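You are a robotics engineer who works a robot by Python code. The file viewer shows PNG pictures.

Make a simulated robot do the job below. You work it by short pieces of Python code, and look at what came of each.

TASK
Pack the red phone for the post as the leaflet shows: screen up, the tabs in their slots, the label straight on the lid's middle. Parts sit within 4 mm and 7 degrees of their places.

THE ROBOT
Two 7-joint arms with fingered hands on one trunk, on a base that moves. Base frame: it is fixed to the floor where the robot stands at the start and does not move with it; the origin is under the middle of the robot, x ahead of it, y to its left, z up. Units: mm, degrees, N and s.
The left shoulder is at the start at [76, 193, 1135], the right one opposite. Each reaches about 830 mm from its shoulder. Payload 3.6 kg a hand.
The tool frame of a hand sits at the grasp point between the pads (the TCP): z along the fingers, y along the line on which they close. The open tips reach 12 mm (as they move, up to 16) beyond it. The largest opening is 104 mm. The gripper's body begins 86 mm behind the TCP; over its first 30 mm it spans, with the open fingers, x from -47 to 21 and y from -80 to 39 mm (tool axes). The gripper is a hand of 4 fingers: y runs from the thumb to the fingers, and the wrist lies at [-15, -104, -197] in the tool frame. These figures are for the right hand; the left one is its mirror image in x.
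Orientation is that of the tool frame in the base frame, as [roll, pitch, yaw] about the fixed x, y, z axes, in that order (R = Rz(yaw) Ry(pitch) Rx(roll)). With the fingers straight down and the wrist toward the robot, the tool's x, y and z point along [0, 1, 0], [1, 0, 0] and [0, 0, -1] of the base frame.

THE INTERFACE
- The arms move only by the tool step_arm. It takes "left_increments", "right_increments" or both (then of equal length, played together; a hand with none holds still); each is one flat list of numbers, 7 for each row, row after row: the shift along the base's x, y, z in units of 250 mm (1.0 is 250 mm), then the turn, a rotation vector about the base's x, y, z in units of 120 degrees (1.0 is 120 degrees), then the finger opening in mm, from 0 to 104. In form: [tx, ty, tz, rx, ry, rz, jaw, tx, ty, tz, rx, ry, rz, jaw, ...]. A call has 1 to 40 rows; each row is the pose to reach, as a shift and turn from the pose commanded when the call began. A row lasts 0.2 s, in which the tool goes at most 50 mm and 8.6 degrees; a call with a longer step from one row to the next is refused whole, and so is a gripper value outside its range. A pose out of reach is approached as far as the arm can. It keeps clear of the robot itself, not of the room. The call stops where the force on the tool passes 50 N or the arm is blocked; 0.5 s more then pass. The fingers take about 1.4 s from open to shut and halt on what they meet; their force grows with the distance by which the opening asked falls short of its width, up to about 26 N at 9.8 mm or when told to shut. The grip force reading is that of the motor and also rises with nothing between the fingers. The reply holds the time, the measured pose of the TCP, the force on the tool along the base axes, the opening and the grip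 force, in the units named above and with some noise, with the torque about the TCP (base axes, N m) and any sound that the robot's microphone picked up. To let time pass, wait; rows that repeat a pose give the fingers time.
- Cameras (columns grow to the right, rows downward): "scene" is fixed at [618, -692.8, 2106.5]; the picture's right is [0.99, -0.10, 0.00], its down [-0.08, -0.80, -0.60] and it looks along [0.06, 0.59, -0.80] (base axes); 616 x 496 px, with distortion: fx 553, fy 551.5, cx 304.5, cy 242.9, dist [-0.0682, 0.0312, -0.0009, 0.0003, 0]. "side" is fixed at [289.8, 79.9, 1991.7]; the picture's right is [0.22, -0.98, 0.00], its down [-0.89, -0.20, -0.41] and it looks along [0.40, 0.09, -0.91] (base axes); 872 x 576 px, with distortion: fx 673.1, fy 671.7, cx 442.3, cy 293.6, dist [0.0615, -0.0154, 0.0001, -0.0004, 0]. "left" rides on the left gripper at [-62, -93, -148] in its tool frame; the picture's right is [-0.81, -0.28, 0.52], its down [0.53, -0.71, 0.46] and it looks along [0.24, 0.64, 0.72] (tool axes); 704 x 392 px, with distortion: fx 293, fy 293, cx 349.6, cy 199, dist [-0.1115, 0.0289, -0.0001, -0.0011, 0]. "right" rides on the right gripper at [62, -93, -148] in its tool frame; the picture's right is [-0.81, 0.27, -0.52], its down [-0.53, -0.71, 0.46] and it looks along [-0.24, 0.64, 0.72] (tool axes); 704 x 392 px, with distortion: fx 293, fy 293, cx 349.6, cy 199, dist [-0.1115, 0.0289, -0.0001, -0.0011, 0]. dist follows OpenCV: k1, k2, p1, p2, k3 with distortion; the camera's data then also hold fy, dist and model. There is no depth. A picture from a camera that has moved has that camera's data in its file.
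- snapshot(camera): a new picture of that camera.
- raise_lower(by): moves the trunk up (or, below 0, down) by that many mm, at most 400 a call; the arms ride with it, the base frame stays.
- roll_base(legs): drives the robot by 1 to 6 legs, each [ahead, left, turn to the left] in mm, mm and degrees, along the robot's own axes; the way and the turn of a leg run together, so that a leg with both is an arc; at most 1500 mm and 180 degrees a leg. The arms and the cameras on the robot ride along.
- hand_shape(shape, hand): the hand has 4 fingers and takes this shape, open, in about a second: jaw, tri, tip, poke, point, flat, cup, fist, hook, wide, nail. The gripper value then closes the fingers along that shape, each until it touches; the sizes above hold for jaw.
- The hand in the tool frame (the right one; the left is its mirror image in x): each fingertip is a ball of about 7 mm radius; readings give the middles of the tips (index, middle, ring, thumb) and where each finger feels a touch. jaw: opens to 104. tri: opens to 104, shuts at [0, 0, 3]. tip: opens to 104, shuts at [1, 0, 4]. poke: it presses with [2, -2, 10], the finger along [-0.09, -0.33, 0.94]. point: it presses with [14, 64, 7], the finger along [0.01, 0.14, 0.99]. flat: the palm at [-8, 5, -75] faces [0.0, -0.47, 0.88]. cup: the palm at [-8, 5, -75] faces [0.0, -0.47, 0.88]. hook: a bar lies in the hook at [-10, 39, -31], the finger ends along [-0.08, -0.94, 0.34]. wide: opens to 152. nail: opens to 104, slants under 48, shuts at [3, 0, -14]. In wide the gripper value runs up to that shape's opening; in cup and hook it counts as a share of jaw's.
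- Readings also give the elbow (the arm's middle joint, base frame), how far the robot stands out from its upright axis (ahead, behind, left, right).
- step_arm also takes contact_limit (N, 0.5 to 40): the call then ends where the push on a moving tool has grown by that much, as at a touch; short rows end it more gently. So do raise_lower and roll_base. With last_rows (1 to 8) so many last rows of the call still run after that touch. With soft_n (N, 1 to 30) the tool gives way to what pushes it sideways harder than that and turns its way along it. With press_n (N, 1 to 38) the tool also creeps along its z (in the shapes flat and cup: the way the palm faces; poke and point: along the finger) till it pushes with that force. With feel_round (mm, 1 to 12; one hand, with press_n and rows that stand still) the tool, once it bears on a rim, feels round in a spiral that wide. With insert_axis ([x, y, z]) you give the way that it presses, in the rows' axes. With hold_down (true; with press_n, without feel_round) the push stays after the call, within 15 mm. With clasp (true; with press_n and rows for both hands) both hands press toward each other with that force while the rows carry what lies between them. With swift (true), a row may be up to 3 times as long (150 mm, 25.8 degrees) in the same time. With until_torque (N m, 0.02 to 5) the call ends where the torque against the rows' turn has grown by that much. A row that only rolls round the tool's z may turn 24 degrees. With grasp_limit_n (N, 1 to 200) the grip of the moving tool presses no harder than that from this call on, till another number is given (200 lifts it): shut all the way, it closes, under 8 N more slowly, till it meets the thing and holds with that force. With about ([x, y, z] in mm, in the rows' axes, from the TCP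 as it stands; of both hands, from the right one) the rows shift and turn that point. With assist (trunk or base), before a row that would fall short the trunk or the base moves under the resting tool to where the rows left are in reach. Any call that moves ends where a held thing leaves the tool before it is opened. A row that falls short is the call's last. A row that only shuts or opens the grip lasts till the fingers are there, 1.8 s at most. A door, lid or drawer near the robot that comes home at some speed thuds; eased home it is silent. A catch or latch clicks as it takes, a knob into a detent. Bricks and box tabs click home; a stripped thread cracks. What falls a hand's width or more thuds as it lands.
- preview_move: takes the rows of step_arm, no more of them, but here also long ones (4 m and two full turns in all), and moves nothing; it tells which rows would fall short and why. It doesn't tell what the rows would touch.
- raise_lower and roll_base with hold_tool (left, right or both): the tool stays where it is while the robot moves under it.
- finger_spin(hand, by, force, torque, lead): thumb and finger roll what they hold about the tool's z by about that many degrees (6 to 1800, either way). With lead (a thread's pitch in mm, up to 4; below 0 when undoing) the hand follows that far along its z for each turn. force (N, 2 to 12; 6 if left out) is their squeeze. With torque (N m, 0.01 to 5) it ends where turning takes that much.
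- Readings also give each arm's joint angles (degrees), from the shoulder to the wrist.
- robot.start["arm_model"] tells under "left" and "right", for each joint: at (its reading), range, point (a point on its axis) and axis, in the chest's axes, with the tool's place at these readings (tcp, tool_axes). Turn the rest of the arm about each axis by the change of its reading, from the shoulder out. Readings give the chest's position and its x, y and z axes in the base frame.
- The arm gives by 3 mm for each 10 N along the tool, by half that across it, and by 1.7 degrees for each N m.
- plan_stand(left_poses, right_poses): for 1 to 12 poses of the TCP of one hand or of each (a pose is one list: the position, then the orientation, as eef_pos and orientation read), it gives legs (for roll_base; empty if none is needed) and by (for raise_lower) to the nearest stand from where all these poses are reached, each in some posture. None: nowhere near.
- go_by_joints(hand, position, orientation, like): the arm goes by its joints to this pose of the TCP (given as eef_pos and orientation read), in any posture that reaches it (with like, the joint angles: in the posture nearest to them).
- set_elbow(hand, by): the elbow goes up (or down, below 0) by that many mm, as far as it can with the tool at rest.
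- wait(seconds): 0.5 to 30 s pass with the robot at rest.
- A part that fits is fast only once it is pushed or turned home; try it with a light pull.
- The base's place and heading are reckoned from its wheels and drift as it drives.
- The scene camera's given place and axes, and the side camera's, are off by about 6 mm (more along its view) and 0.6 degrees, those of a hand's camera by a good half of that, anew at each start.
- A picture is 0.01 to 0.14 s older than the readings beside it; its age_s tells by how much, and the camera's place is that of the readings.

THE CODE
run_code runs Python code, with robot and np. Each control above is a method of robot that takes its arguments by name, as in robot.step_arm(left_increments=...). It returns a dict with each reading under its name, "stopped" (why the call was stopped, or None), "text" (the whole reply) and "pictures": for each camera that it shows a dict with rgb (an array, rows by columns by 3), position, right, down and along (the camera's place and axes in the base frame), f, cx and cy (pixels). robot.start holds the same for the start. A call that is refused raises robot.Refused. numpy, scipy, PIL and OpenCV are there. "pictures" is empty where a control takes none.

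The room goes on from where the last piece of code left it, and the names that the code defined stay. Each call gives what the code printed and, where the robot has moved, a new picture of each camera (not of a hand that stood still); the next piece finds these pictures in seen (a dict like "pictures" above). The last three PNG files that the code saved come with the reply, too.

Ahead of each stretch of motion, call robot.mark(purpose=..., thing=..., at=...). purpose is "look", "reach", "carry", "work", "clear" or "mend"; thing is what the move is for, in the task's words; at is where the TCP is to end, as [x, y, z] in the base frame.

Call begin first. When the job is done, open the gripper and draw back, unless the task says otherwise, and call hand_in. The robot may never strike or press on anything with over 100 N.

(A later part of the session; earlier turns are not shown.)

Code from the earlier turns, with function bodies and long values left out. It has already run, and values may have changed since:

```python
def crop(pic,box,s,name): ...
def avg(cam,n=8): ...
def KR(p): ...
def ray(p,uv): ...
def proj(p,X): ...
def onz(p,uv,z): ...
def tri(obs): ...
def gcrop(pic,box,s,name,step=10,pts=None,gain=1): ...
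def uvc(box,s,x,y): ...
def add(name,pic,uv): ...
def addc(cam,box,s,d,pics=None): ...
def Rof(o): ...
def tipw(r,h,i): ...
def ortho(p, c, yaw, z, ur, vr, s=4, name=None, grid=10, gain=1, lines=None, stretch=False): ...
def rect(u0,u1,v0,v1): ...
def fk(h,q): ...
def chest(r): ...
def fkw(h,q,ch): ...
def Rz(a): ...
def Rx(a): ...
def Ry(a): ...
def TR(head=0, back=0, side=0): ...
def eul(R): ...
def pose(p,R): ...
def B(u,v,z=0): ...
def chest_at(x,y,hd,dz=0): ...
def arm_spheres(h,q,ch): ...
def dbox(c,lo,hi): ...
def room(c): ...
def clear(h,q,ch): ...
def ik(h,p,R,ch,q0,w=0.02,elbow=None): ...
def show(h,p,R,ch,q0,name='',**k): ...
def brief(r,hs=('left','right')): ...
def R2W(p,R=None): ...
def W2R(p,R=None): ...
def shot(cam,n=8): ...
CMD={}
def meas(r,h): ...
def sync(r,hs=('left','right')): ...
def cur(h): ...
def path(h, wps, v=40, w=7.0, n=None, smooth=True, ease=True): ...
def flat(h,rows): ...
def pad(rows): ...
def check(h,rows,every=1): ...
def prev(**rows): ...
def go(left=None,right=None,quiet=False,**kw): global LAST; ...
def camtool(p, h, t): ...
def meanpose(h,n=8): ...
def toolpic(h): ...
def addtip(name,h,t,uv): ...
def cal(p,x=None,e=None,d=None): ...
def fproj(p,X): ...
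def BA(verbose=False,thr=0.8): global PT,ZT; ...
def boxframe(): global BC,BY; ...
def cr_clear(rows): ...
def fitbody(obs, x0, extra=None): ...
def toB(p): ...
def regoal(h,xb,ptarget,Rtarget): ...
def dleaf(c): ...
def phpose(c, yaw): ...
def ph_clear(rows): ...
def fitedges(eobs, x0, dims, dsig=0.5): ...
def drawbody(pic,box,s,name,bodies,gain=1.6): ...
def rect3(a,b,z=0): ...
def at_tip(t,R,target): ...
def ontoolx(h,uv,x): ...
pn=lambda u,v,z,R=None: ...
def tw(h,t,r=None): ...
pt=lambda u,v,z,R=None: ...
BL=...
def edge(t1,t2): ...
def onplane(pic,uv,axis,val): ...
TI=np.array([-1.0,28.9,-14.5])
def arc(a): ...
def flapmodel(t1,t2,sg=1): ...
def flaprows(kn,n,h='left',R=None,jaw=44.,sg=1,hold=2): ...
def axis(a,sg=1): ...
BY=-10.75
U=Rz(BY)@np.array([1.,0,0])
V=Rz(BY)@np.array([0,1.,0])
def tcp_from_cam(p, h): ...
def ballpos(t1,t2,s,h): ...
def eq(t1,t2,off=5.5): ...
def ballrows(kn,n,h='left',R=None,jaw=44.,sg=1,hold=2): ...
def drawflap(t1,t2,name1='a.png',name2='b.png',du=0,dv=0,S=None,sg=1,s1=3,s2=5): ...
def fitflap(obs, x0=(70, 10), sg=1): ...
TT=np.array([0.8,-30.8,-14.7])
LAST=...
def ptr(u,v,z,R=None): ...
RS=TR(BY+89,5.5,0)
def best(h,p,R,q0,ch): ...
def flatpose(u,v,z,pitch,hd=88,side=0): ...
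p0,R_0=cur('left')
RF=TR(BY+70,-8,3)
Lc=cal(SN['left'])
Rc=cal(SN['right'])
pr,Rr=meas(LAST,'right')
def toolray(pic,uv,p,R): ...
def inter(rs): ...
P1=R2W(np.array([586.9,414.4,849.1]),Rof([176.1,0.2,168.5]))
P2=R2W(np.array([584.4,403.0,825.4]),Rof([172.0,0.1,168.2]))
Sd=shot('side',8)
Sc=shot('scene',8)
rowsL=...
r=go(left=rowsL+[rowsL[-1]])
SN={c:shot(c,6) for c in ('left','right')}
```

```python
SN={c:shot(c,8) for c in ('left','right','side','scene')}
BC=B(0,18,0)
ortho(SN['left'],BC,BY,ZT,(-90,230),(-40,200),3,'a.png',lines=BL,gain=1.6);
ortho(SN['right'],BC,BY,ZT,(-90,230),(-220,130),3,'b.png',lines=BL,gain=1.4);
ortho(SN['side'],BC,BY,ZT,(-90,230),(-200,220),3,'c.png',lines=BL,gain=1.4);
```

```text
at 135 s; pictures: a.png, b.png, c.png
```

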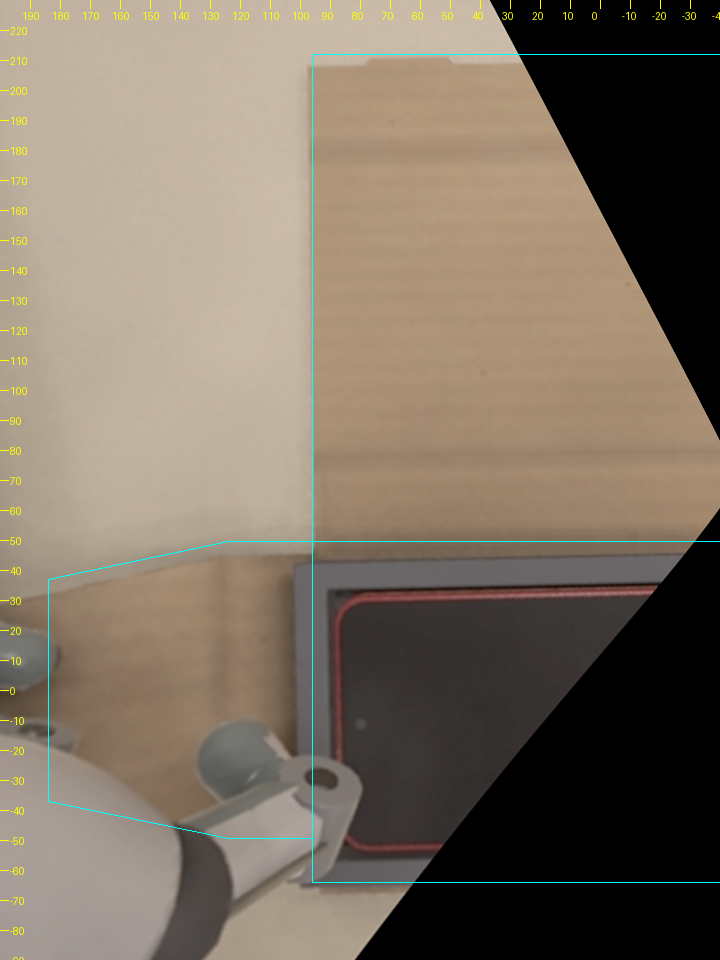

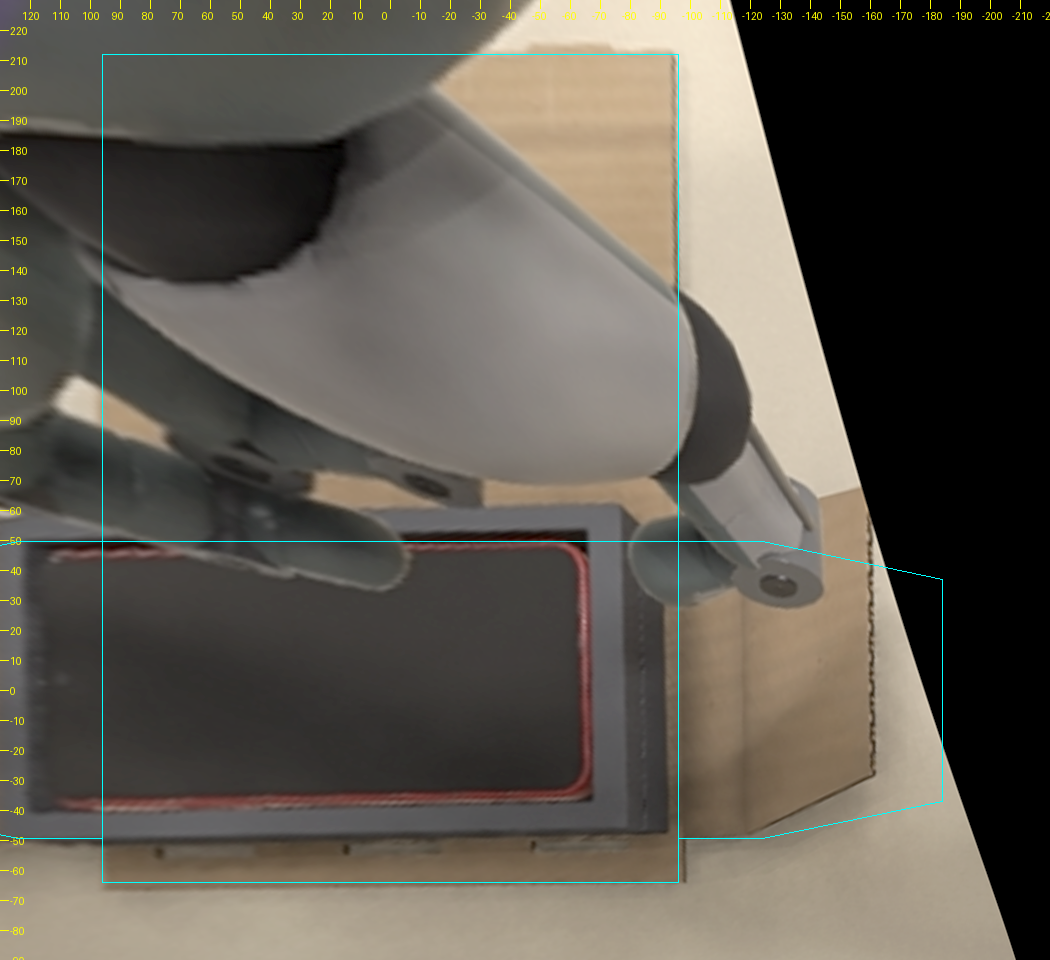

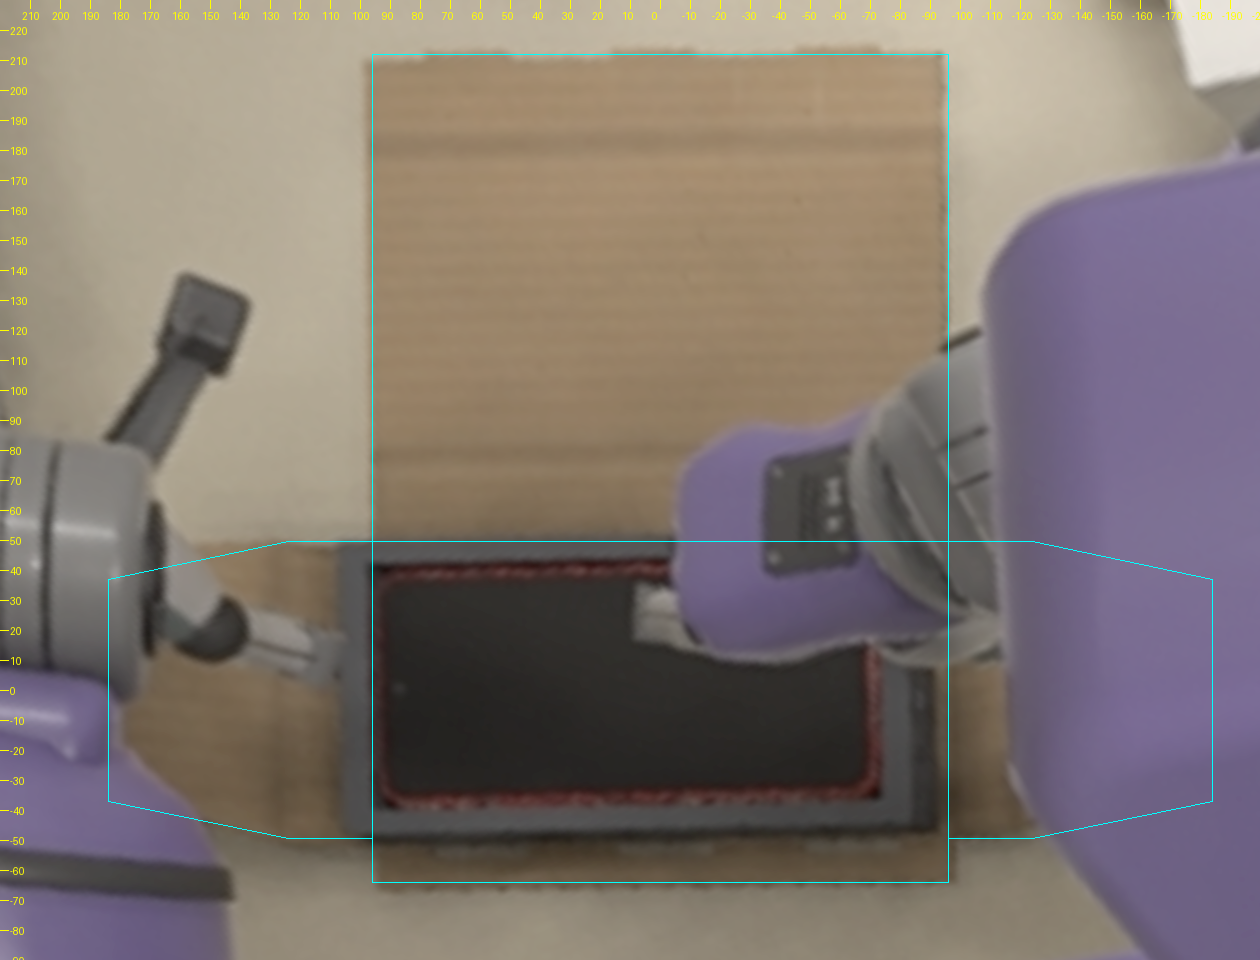

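```python
def setbox(du,dv,dyaw):
    global BC,BY,U,V
    BC=B(du,dv,0); BY=BY+dyaw; U=Rz(BY)@np.array([1.,0,0]); V=Rz(BY)@np.array([0,1.,0]); print(BC,BY)
setbox(-1.7,-1.2,0.8)
b1=(250,100,600,392); b2=(180,30,480,392)
xl,e=fitflap([(SN['left'],uvc(b1,3,243,251),'e',1),(SN['left'],uvc(b1,3,470,358),'c',1),(SN['right'],uvc(b2,3,541,141),'e',-1),(SN['right'],uvc(b2,3,440,243),'c',-1)],x0=(35,20)); print(xl,e)
xr,e=fitflap([(SN['right'],uvc(b2,3,162,958),'e',-1),(SN['right'],uvc(b2,3,163,766),'c',-1)],x0=(15,15),sg=-1); print(xr,e)
print(edge(*xl),edge(*xr),tw('left',TI),tw('right',TT))
drawbody(SN['left'],b1,3,'a.png',[(B(0,0,0),Rz(BY),L,'cyan') for L in flapmodel(*xl,1)])
drawbody(SN['right'],b2,3,'b.png',[(B(0,0,0),Rz(BY),L,'cyan') for L in flapmodel(*xl,1)+flapmodel(*xr,-1)]+[(B(0,0,0),Rz(BY),[(-49.5,96,0),(-64,96,0),(-64,-96,0),(-49.5,-96,0)],'white')])
drawbody(SN['scene'],(220,100,340,220),8,'c.png',[(B(0,0,0),Rz(BY),L,'cyan') for L in flapmodel(*xl,1)])
```

```text
[615.91 578.64 820.8 ] -9.95
[21.2 41.8] [-1.7  1.5 -3.6 -3.3  0.2  0.6 -1.6  1.2]
[15.1 24.4] [-1.  -0.6 -2.3 -1.8]
[149.41  63.22] [169.37  45.2 ] [ 26.98 143.85  64.  ] [  -1.93 -141.02   86.03]
at 135 s; pictures: a.png, b.png, c.png
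```

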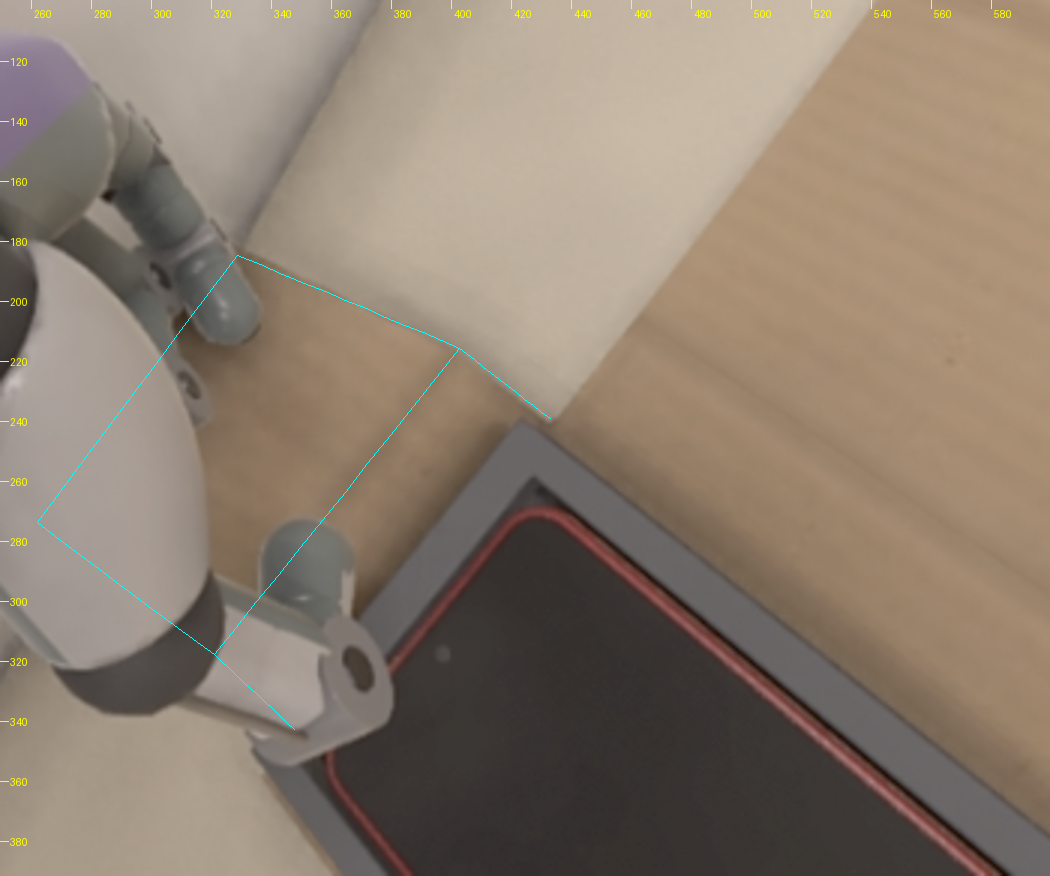

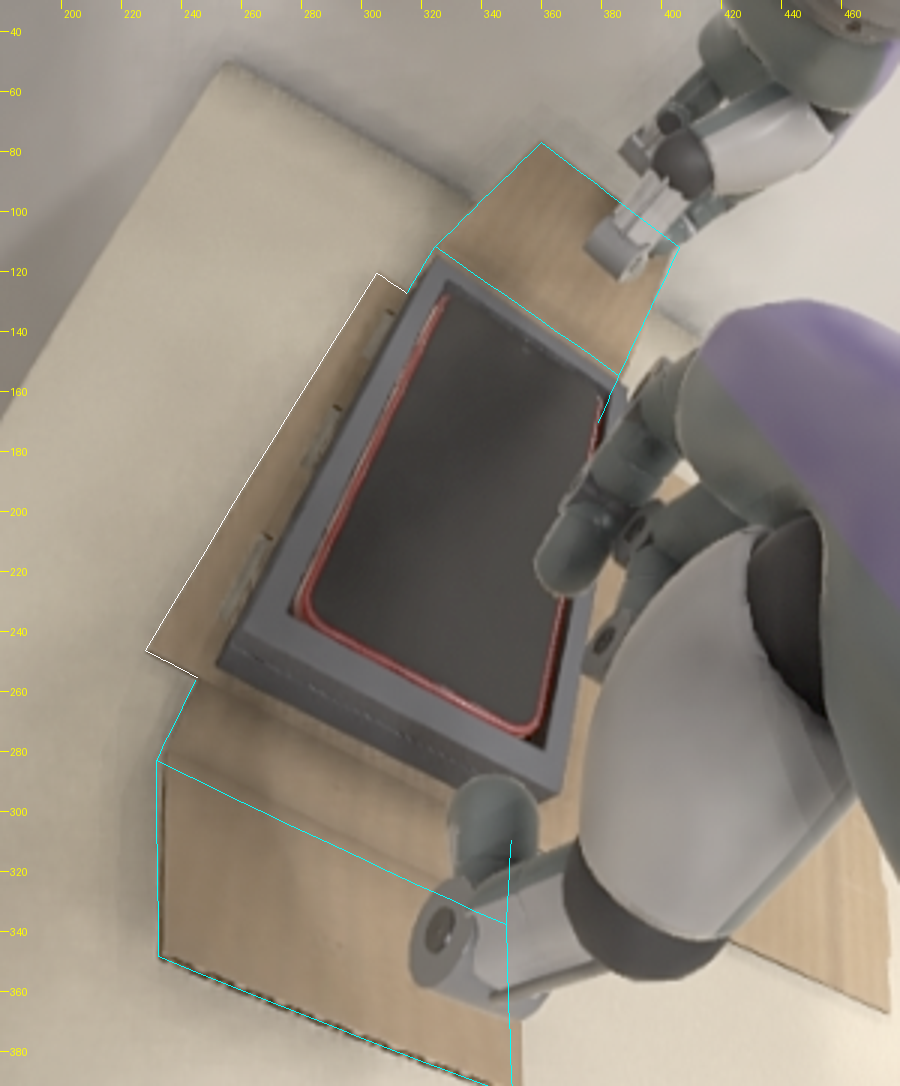

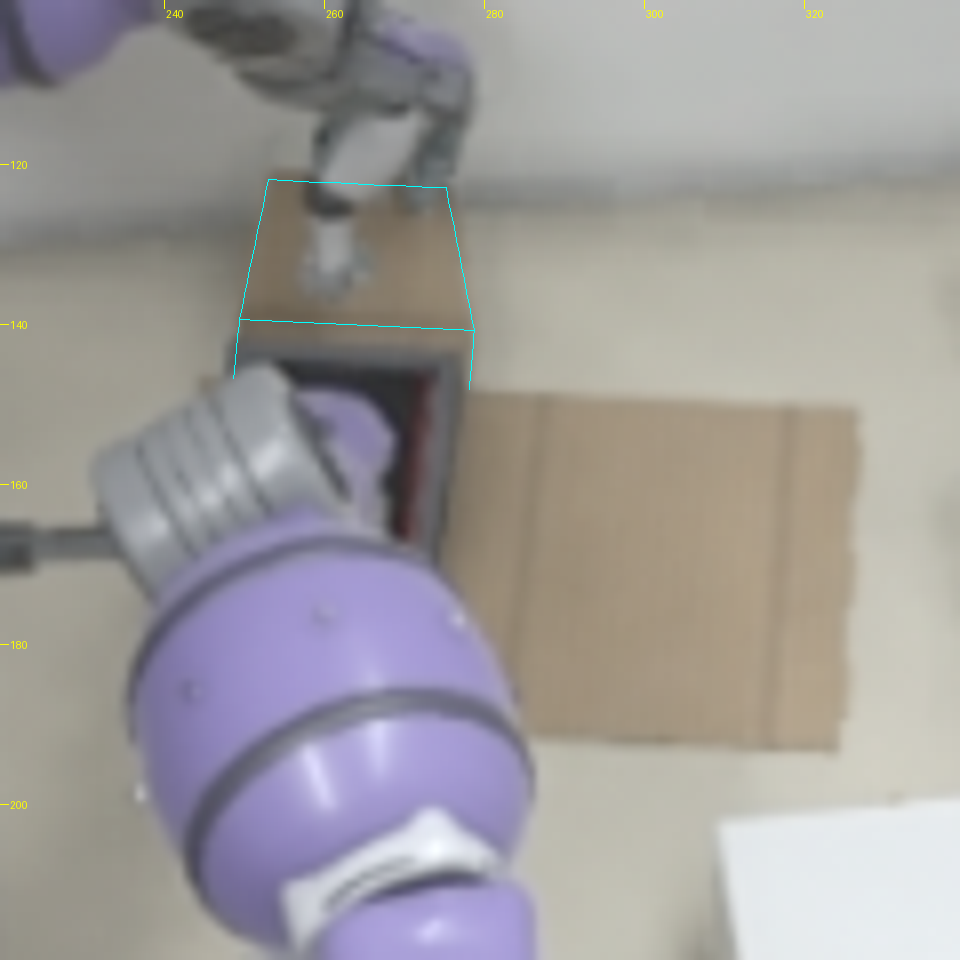

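```python
sync(LAST); p0,R_0=cur('left')
RF=TR(BY+70,-6,0)
rows=path('left',[(p0+[0,0,18]-V*3,R_0,44),(B(14,108,96),RF,44)],v=14)
robot.mark(purpose='mend',thing='left side flap',at=[float(x) for x in W2R(B(14,108,50),RF)[0]])
r=go(left=rows,quiet=True)
r=robot.hand_shape(shape='point',hand='left'); LAST=r; CMD['left'][2]=104; brief(r,['left'])
robot.mark(purpose='mend',thing='right side flap',at=[float(x) for x in W2R(B(-30,-295,30),RS)[0]])
r=robot.hand_shape(shape='flat',hand='right'); LAST=r; CMD['right'][2]=104; brief(r,['right'])
SN={c:shot(c,6) for c in ('left','right','scene')}
gcrop(SN['left'],(0,0,704,392),2,'a.png',gain=1.5,step=50); gcrop(SN['right'],(0,0,704,392),2,'b.png',gain=1.4,step=50)
gcrop(SN['scene'],(200,70,360,230),6,'c.png',gain=1.4,step=20)
```

```text
t 138.0 stopped: None
left [647.4, 684.6, 916.2] [-174.0, 0.0, 149.9] F [0.2, 0.6, -0.6] M [0.02, 0.0, -0.01] w 0.0 gf 0.1 point 
   tips [[-13.5, 64.2, -0.7], [10.4, -8.4, -53.3], [25.2, -9.4, -59.2], [-18.0, 34.2, -27.3]] q [3.4, 71.6, 37.2, 119.3, 49.1, -97.3, 72.1] el [316.4, 678.6, 1053.9]
  | robot x, y, heading: [254.7, 184.6, -0.2]
  | chest position: [314.0, 186.0, 1145.0]
t 138.9 stopped: None
right [596.4, 473.0, 895.1] [174.6, 0.4, 168.1] F [0.3, 0.5, -0.9] M [-0.01, -0.02, 0.0] w 96.0 gf 0.0 flat 
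   tips [[11.0, 94.8, -22.6], [-10.5, 103.7, -16.6], [-32.7, 89.2, -15.9], [49.8, 51.4, -45.5]] q [109.1, -7.9, -90.6, 97.0, -122.7, 55.1, -147.5] el [630.5, 63.6, 1072.4]
  | robot x, y, heading: [254.7, 184.6, -0.2]
  | chest position: [314.0, 186.0, 1145.0]
at 139 s; pictures: scene, right, left, side, a.png, b.png, c.png
```

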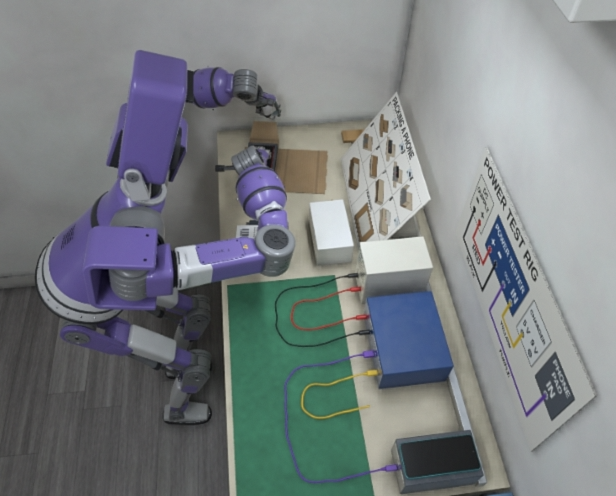

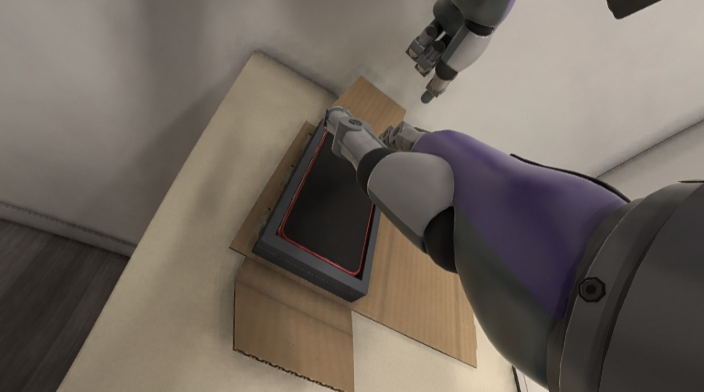

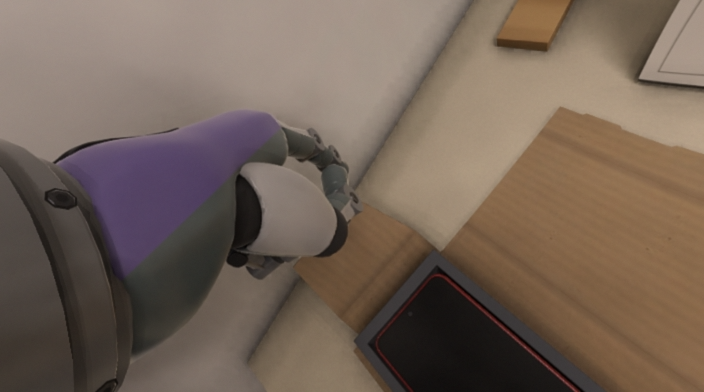

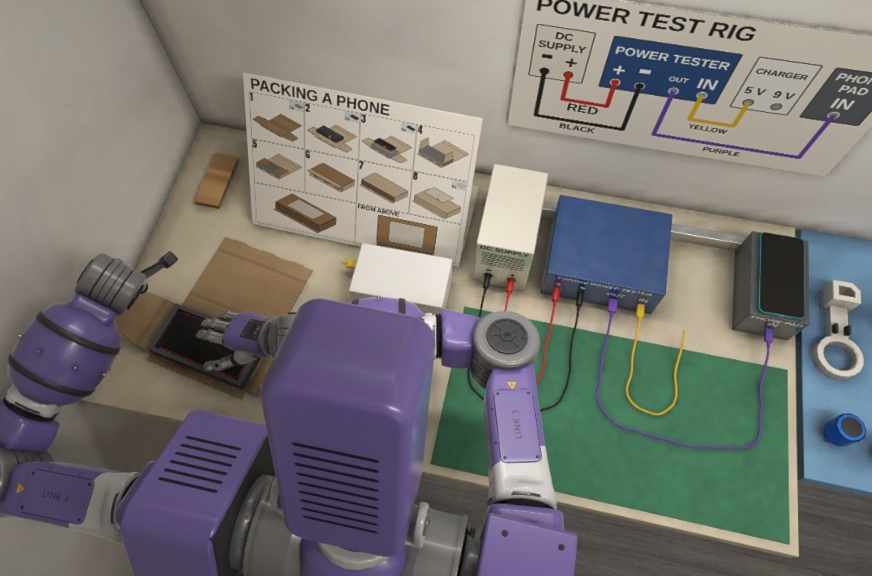

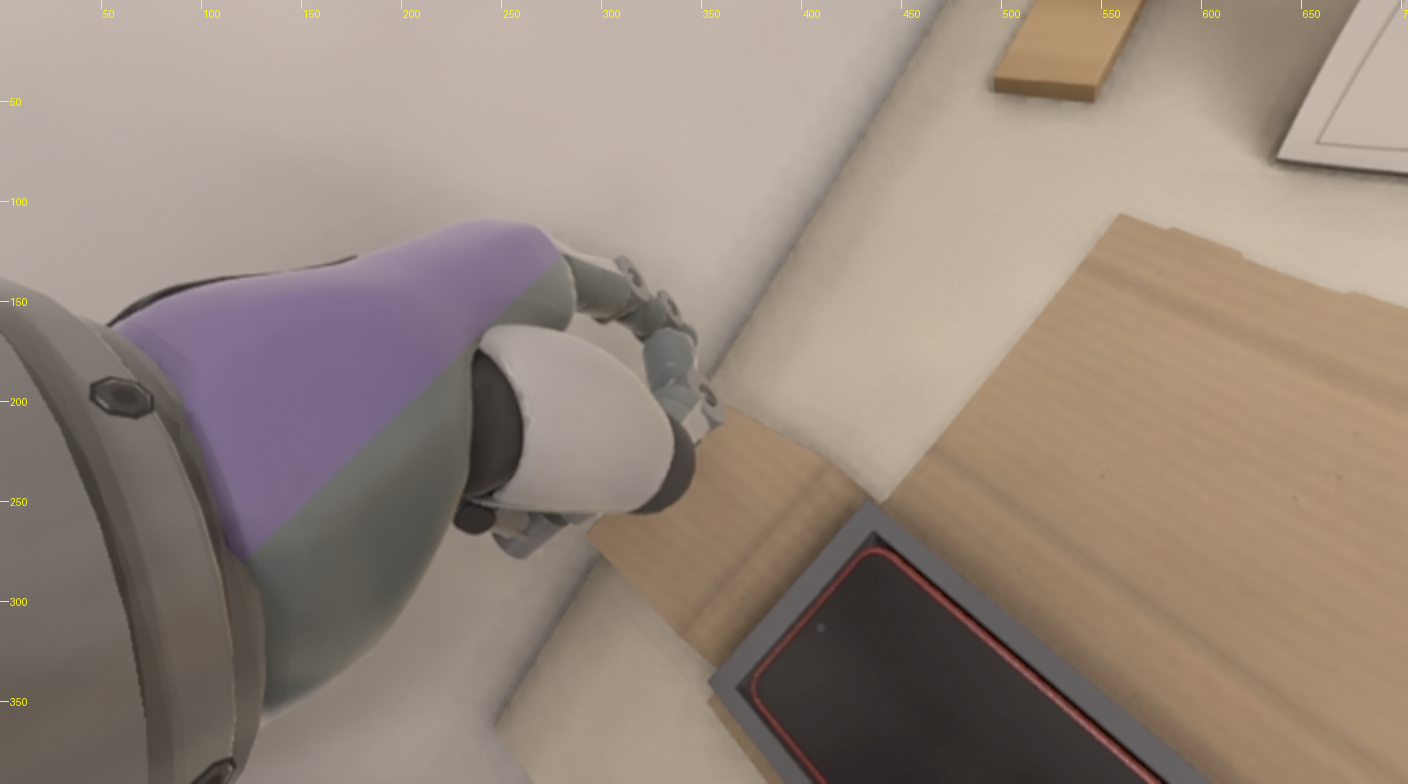

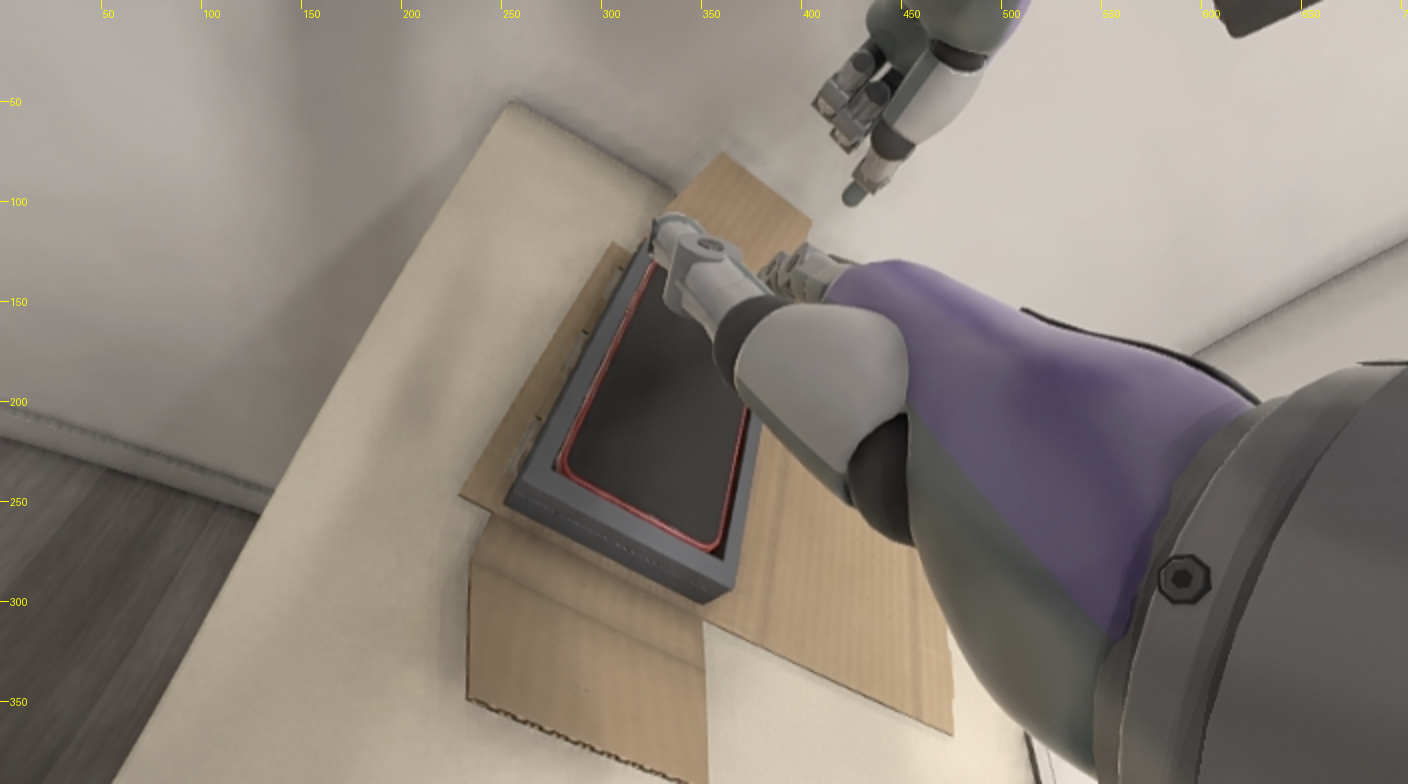

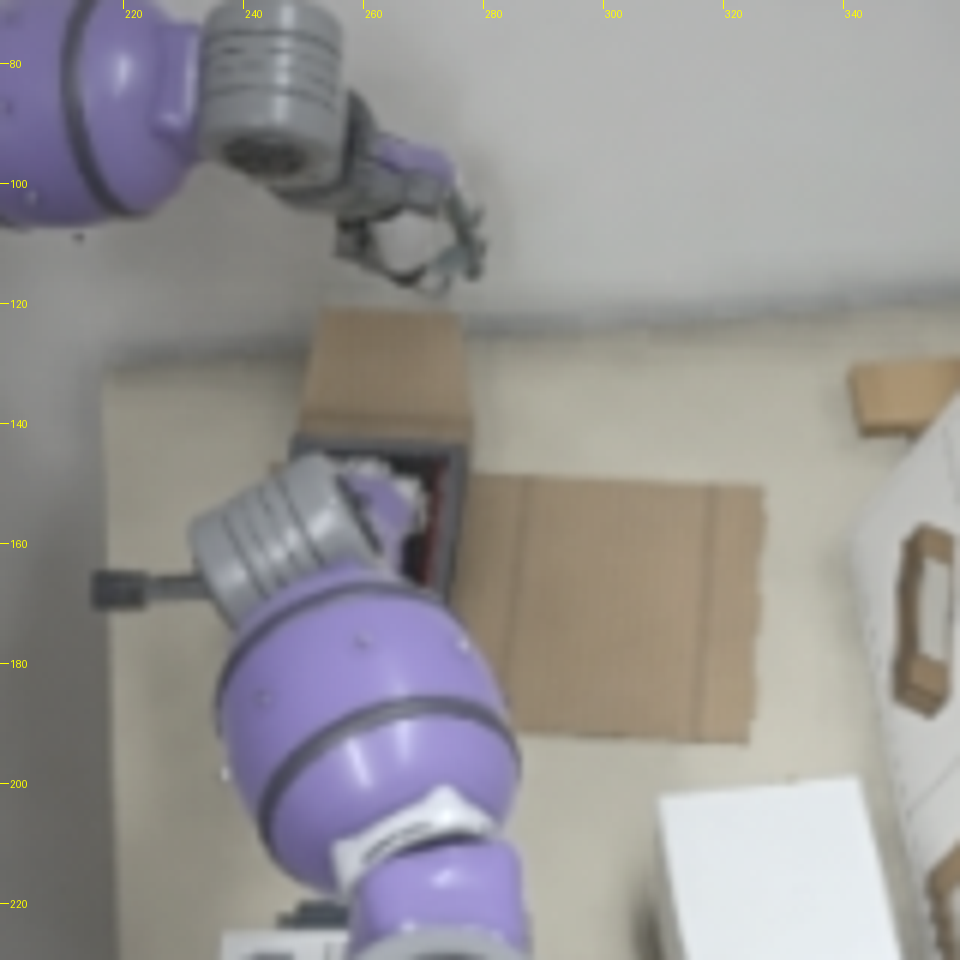

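```python
bf=(0,0,704,392)
xl,e=fitflap([(SN['left'],uvc(bf,2,588,535),'e',-1),(SN['left'],uvc(bf,2,683,638),'c',-1),(SN['left'],uvc(bf,2,832,458),'c',1),(SN['right'],uvc(bf,2,722,153),'e',-1),(SN['right'],uvc(bf,2,812,219),'e',1)],x0=(35,20)); print(xl,e,edge(*xl))
xr,e=fitflap([(SN['right'],uvc(bf,2,467,698),'e',-1),(SN['right'],uvc(bf,2,471,562),'c',-1),(SN['right'],uvc(bf,2,705,671),'c',1)],x0=(15,15),sg=-1); print(xr,e,edge(*xr))
drawbody(SN['left'],(270,170,480,380),5,'a.png',[(B(0,0,0),Rz(BY),L,'cyan') for L in flapmodel(*xl,1)])
drawbody(SN['right'],(200,50,440,392),3,'b.png',[(B(0,0,0),Rz(BY),L,'cyan') for L in flapmodel(*xl,1)+flapmodel(*xr,-1)]+[(B(0,0,0),Rz(BY),[(-49.5,96,0),(-64,96,0),(-64,-96,0),(-49.5,-96,0)],'white')])
Lc=cal(SN['left'])
print('wall foot',onz(Lc,uvc(bf,2,800,250),ZT-1.3),onz(Lc,uvc(bf,2,540,650),ZT-1.3),onz(Lc,uvc(bf,2,920,40),ZT-1.3))
```

```text
[36.  14.7] [-0.7 -0.3 -1.7 -1.3  0.4  1.4  0.2 -0.5  0.3  1.1] [156.85  62.3 ]
[24.4 12.4] [ 0.2  0.1 -0.9 -1.  -0.4  0.1] [169.63  47.1 ]
wall foot [779.67 773.52 819.5 ] [525.33 776.45 819.5 ] [934.97 781.77 819.5 ]
at 139 s; pictures: a.png, b.png
```

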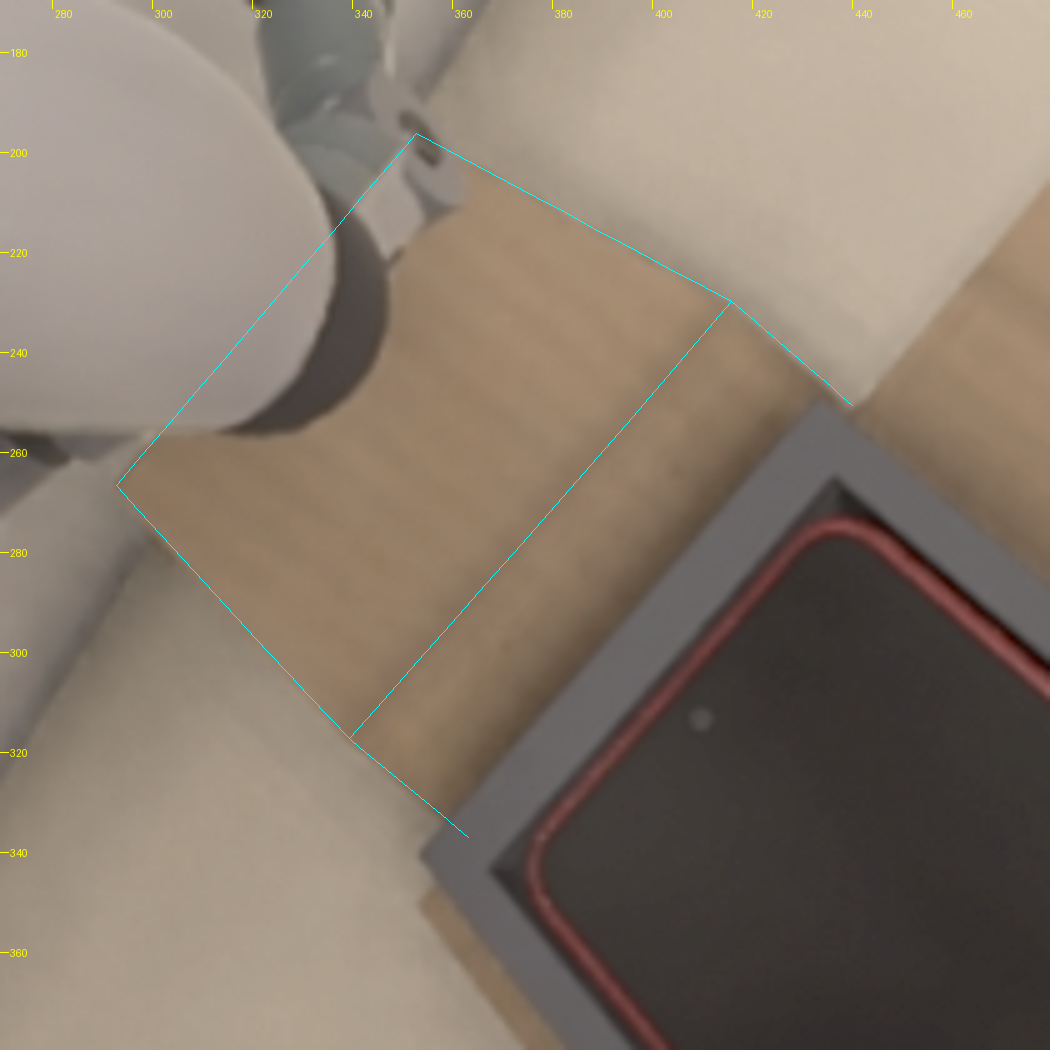

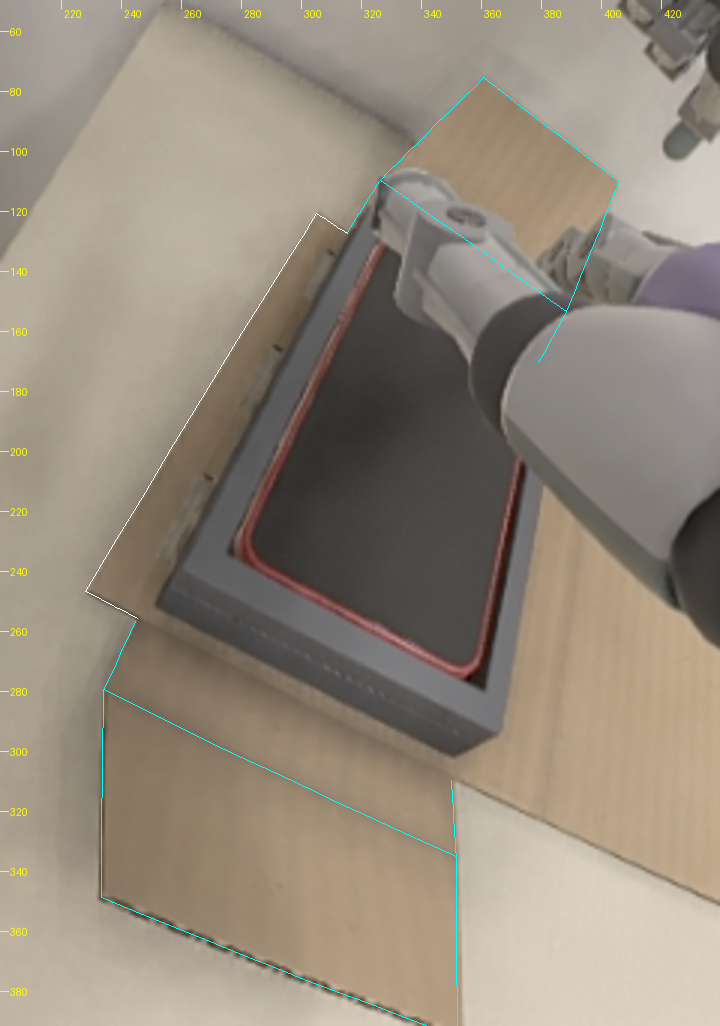

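```python
TP=np.array([-13.5,64.2,-0.7]); TF=np.array([-10.5,103.7,-16.6]); TRG=np.array([-32.7,89.2,-15.9])
RF=TR(BY+70,-6,0)
def lp(u,v,z,R=None): R=RF if R is None else R; return (at_tip(TP,R,B(u,v,z)),R,104.)
def rp(u,v,z,pitch,hd=89,tip=None):
    R=TR(BY+hd,28-pitch,0); return (at_tip(TF if tip is None else tip,R,B(u,v,z)),R,104.)
print(tw('left',TP),tw('right',TF))
aL=path('left',[lp(27,169,75),lp(25,169,54)],v=8)
aR=path('right',[rp(-12,-90,100,30),rp(-22,-170,72,40),rp(-22,-184,52,42),rp(-22,-182,38,42)],v=24)
aL=[cur('left')+(104.,)]*(len(aR)-len(aL))+aL
prev(left=aL,right=aR)
def curve(kn,n):
    kn=np.array(kn,float); ts=np.linspace(0,len(kn)-1,n+1)[1:]
    from scipy.interpolate import PchipInterpolator as P
    return P(range(len(kn)),kn)(ts)
def eqL(t1,t2,up=8):
    b=np.radians(t1+t2); return (t1,t2,60+7*np.cos(b)-up*np.sin(b),1.5+7*np.sin(b)+up*np.cos(b))
kL=[eqL(36,15)[:3]+(eqL(36,15)[3]+2,),eqL(50,22),eqL(64,28),(78,36,50,8.5),(91,46,47,8.5),(92,62,45,8.7),(92,77,43,9),(91,90,42,9)]
kR=[(24,12,60,15,42),(42,18,55,9.5,40),(59,24,52,9.5,36),(76,32,50,10,32),(91,42,48,10,29),(92,60,46,9,26),(92,76,45,8.5,24),(91,90,45,9.5,22)]
fL=[lp(25,*ballpos(*k)) for k in curve(kL,24)]
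fR=[rp(-22,-ballpos(*k[:4])[0],ballpos(*k[:4])[1],k[4]) for k in curve(kR,24)]
for a,b in zip(fL,fR): print(toB(a[0]+a[1]@TP).round(0),toB(b[0]+b[1]@TF).round(0))
prev(left=aL+fL,right=aR+fR)
```

```text
[ 48.55 163.6   89.28] [ 13.81  -7.69 100.65]
left rows 10 min clearance (26, 'el', 'wall') max ik err 0.0 end q [ -1.  65.  39. 121.  44. -95.  69.] elbow [ 292.  669. 1023.]
right rows 10 min clearance (13, 'h3', 'printer') max ik err 0.0 end q [ 113.    8.  -95.  125. -114.   71. -140.] elbow [ 640.  -23. 1093.]
every row is in reach
left fingertips at the last pose, as now bent (base frame): [[667.0, 741.0, 874.0], [616.0, 697.0, 938.0], [601.0, 703.0, 944.0], [656.0, 713.0, 904.0]]
right fingertips at the last pose, as now bent (base frame): [[540.0, 400.0, 867.0], [563.0, 404.0, 859.0], [582.0, 386.0, 862.0], [496.0, 372.0, 901.0]]
[ 25. 159.  58.] [ -22. -172.   44.]
[ 25. 152.  64.] [ -22. -164.   52.]
[ 25. 145.  68.] [ -22. -156.   59.]
[ 25. 137.  71.] [ -22. -149.   64.]
[ 25. 129.  74.] [ -22. -141.   68.]
[ 25. 122.  75.] [ -22. -134.   71.]
[ 25. 114.  76.] [ -22. -125.   74.]
[ 25. 107.  77.] [ -22. -117.   76.]
[25. 99. 77.] [ -22. -109.   77.]
[25. 92. 76.] [ -22. -100.   77.]
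[25. 85. 74.] [-22. -91.  76.]
[25. 77. 71.] [-22. -82.  74.]
[25. 71. 67.] [-22. -74.  71.]
[25. 67. 65.] [-22. -70.  68.]
[25. 64. 62.] [-22. -67.  65.]
[25. 62. 58.] [-22. -63.  61.]
[25. 60. 55.] [-22. -60.  57.]
[25. 58. 52.] [-22. -58.  53.]
[25. 57. 49.] [-22. -56.  50.]
[25. 56. 46.] [-22. -55.  47.]
[25. 55. 43.] [-22. -53.  43.]
[25. 55. 40.] [-22. -52.  40.]
[25. 55. 38.] [-22. -52.  38.]
[25. 54. 35.] [-22. -51.  36.]
left rows 34 min clearance (26, 'el', 'wall') max ik err 0.0 end q [   2.   71.   22.  139.   42. -101.   95.] elbow [ 314.  677. 1041.]
right rows 34 min clearance (13, 'h3', 'printer') max ik err 0.0 end q [ 101.   -2.  -98.  108. -137.   54. -139.] elbow [ 623.   30. 1029.]
every row is in reach
left fingertips at the last pose, as now bent (base frame): [[648.0, 628.0, 855.0], [596.0, 585.0, 920.0], [582.0, 590.0, 926.0], [636.0, 600.0, 886.0]]
right fingertips at the last pose, as now bent (base frame): [[562.0, 527.0, 862.0], [586.0, 532.0, 857.0], [605.0, 514.0, 855.0], [516.0, 489.0, 882.0]]
at 139 s; pictures: scene, side
```

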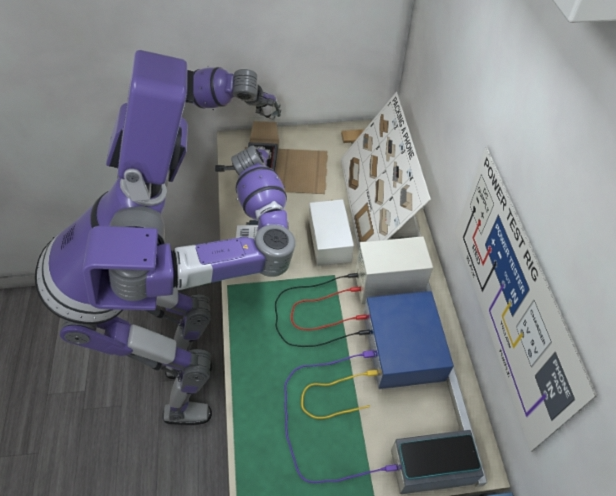

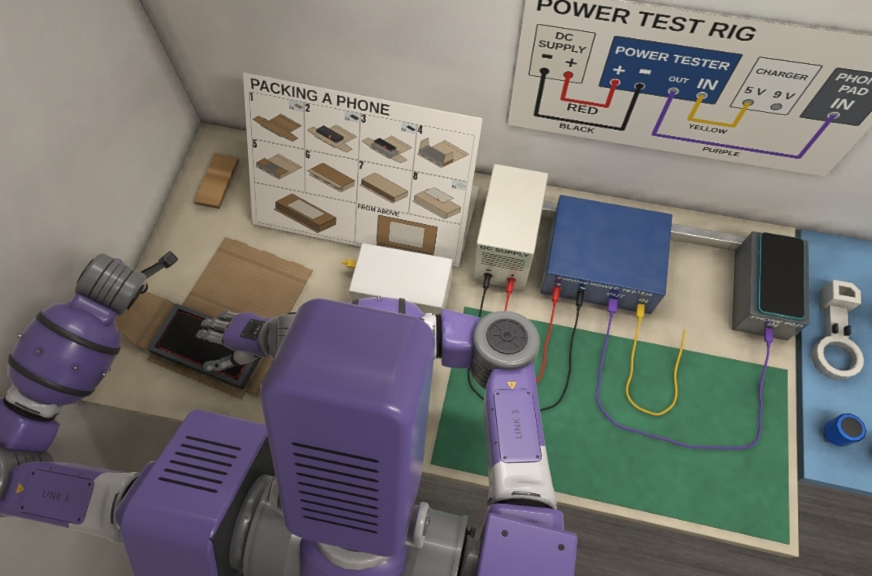

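```python
robot.mark(purpose='reach',thing='side flaps',at=[float(x) for x in W2R(*aR[-1][:2])[0]])
r=go(left=aL+[aL[-1]],right=aR+[aR[-1]])
print(tw('left',TP),tw('right',TF))
SN={c:shot(c,4) for c in ('left','right','scene')}
bod=[(B(0,0,0),Rz(BY),L,'cyan') for L in flapmodel(*xl,1)+flapmodel(*xr,-1)]
drawbody(SN['left'],(250,100,560,392),3,'a.png',bod[:2]); drawbody(SN['right'],(200,30,520,330),3,'b.png',bod)
```

```text
t 141.6 stopped: None
left [625.2, 693.4, 882.4] [-174.0, 0.0, 149.9] F [0.4, 0.2, -0.4] M [0.01, 0.04, 0.0] w 95.9 gf 0.0 point 
   tips [[-12.7, 63.1, -0.4], [9.3, -7.0, -57.6], [24.8, -10.3, -62.6], [-18.3, 29.9, -26.9]] q [-0.6, 64.1, 39.0, 120.6, 43.5, -94.8, 68.2] el [293.2, 669.4, 1020.4]
right [533.0, 301.8, 867.9] [-166.3, -0.2, 169.0] F [0.3, -1.1, 0.4] M [0.06, -0.04, 0.02] w 0.1 gf 0.0 flat 
   tips [[12.3, 95.0, -24.2], [-10.9, 105.1, -19.5], [-33.3, 96.6, -24.2], [39.8, 56.2, -46.9]] q [113.2, 8.4, -95.2, 124.6, -114.0, 70.6, -140.2] el [640.6, -25.5, 1091.6]
  | right_touch: [-, [-6.6, 113.4, -17.3], -, -]
  | left joints allow a turn about the tool's z of: [130.0, -30.0]
  | right joints allow a turn about the tool's z of: [90.0, -20.0]
  | robot x, y, heading: [254.7, 184.6, -0.2]
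  | chest position: [313.9, 185.8, 1145.0]
  world left [626.03 691.72 882.4 ]
  world right [533.49 300.19 867.9 ]
[ 25.17 168.45  55.58] [ -20.59 -184.04   38.63]
at 142 s; pictures: scene, right, left, side, a.png, b.png
```

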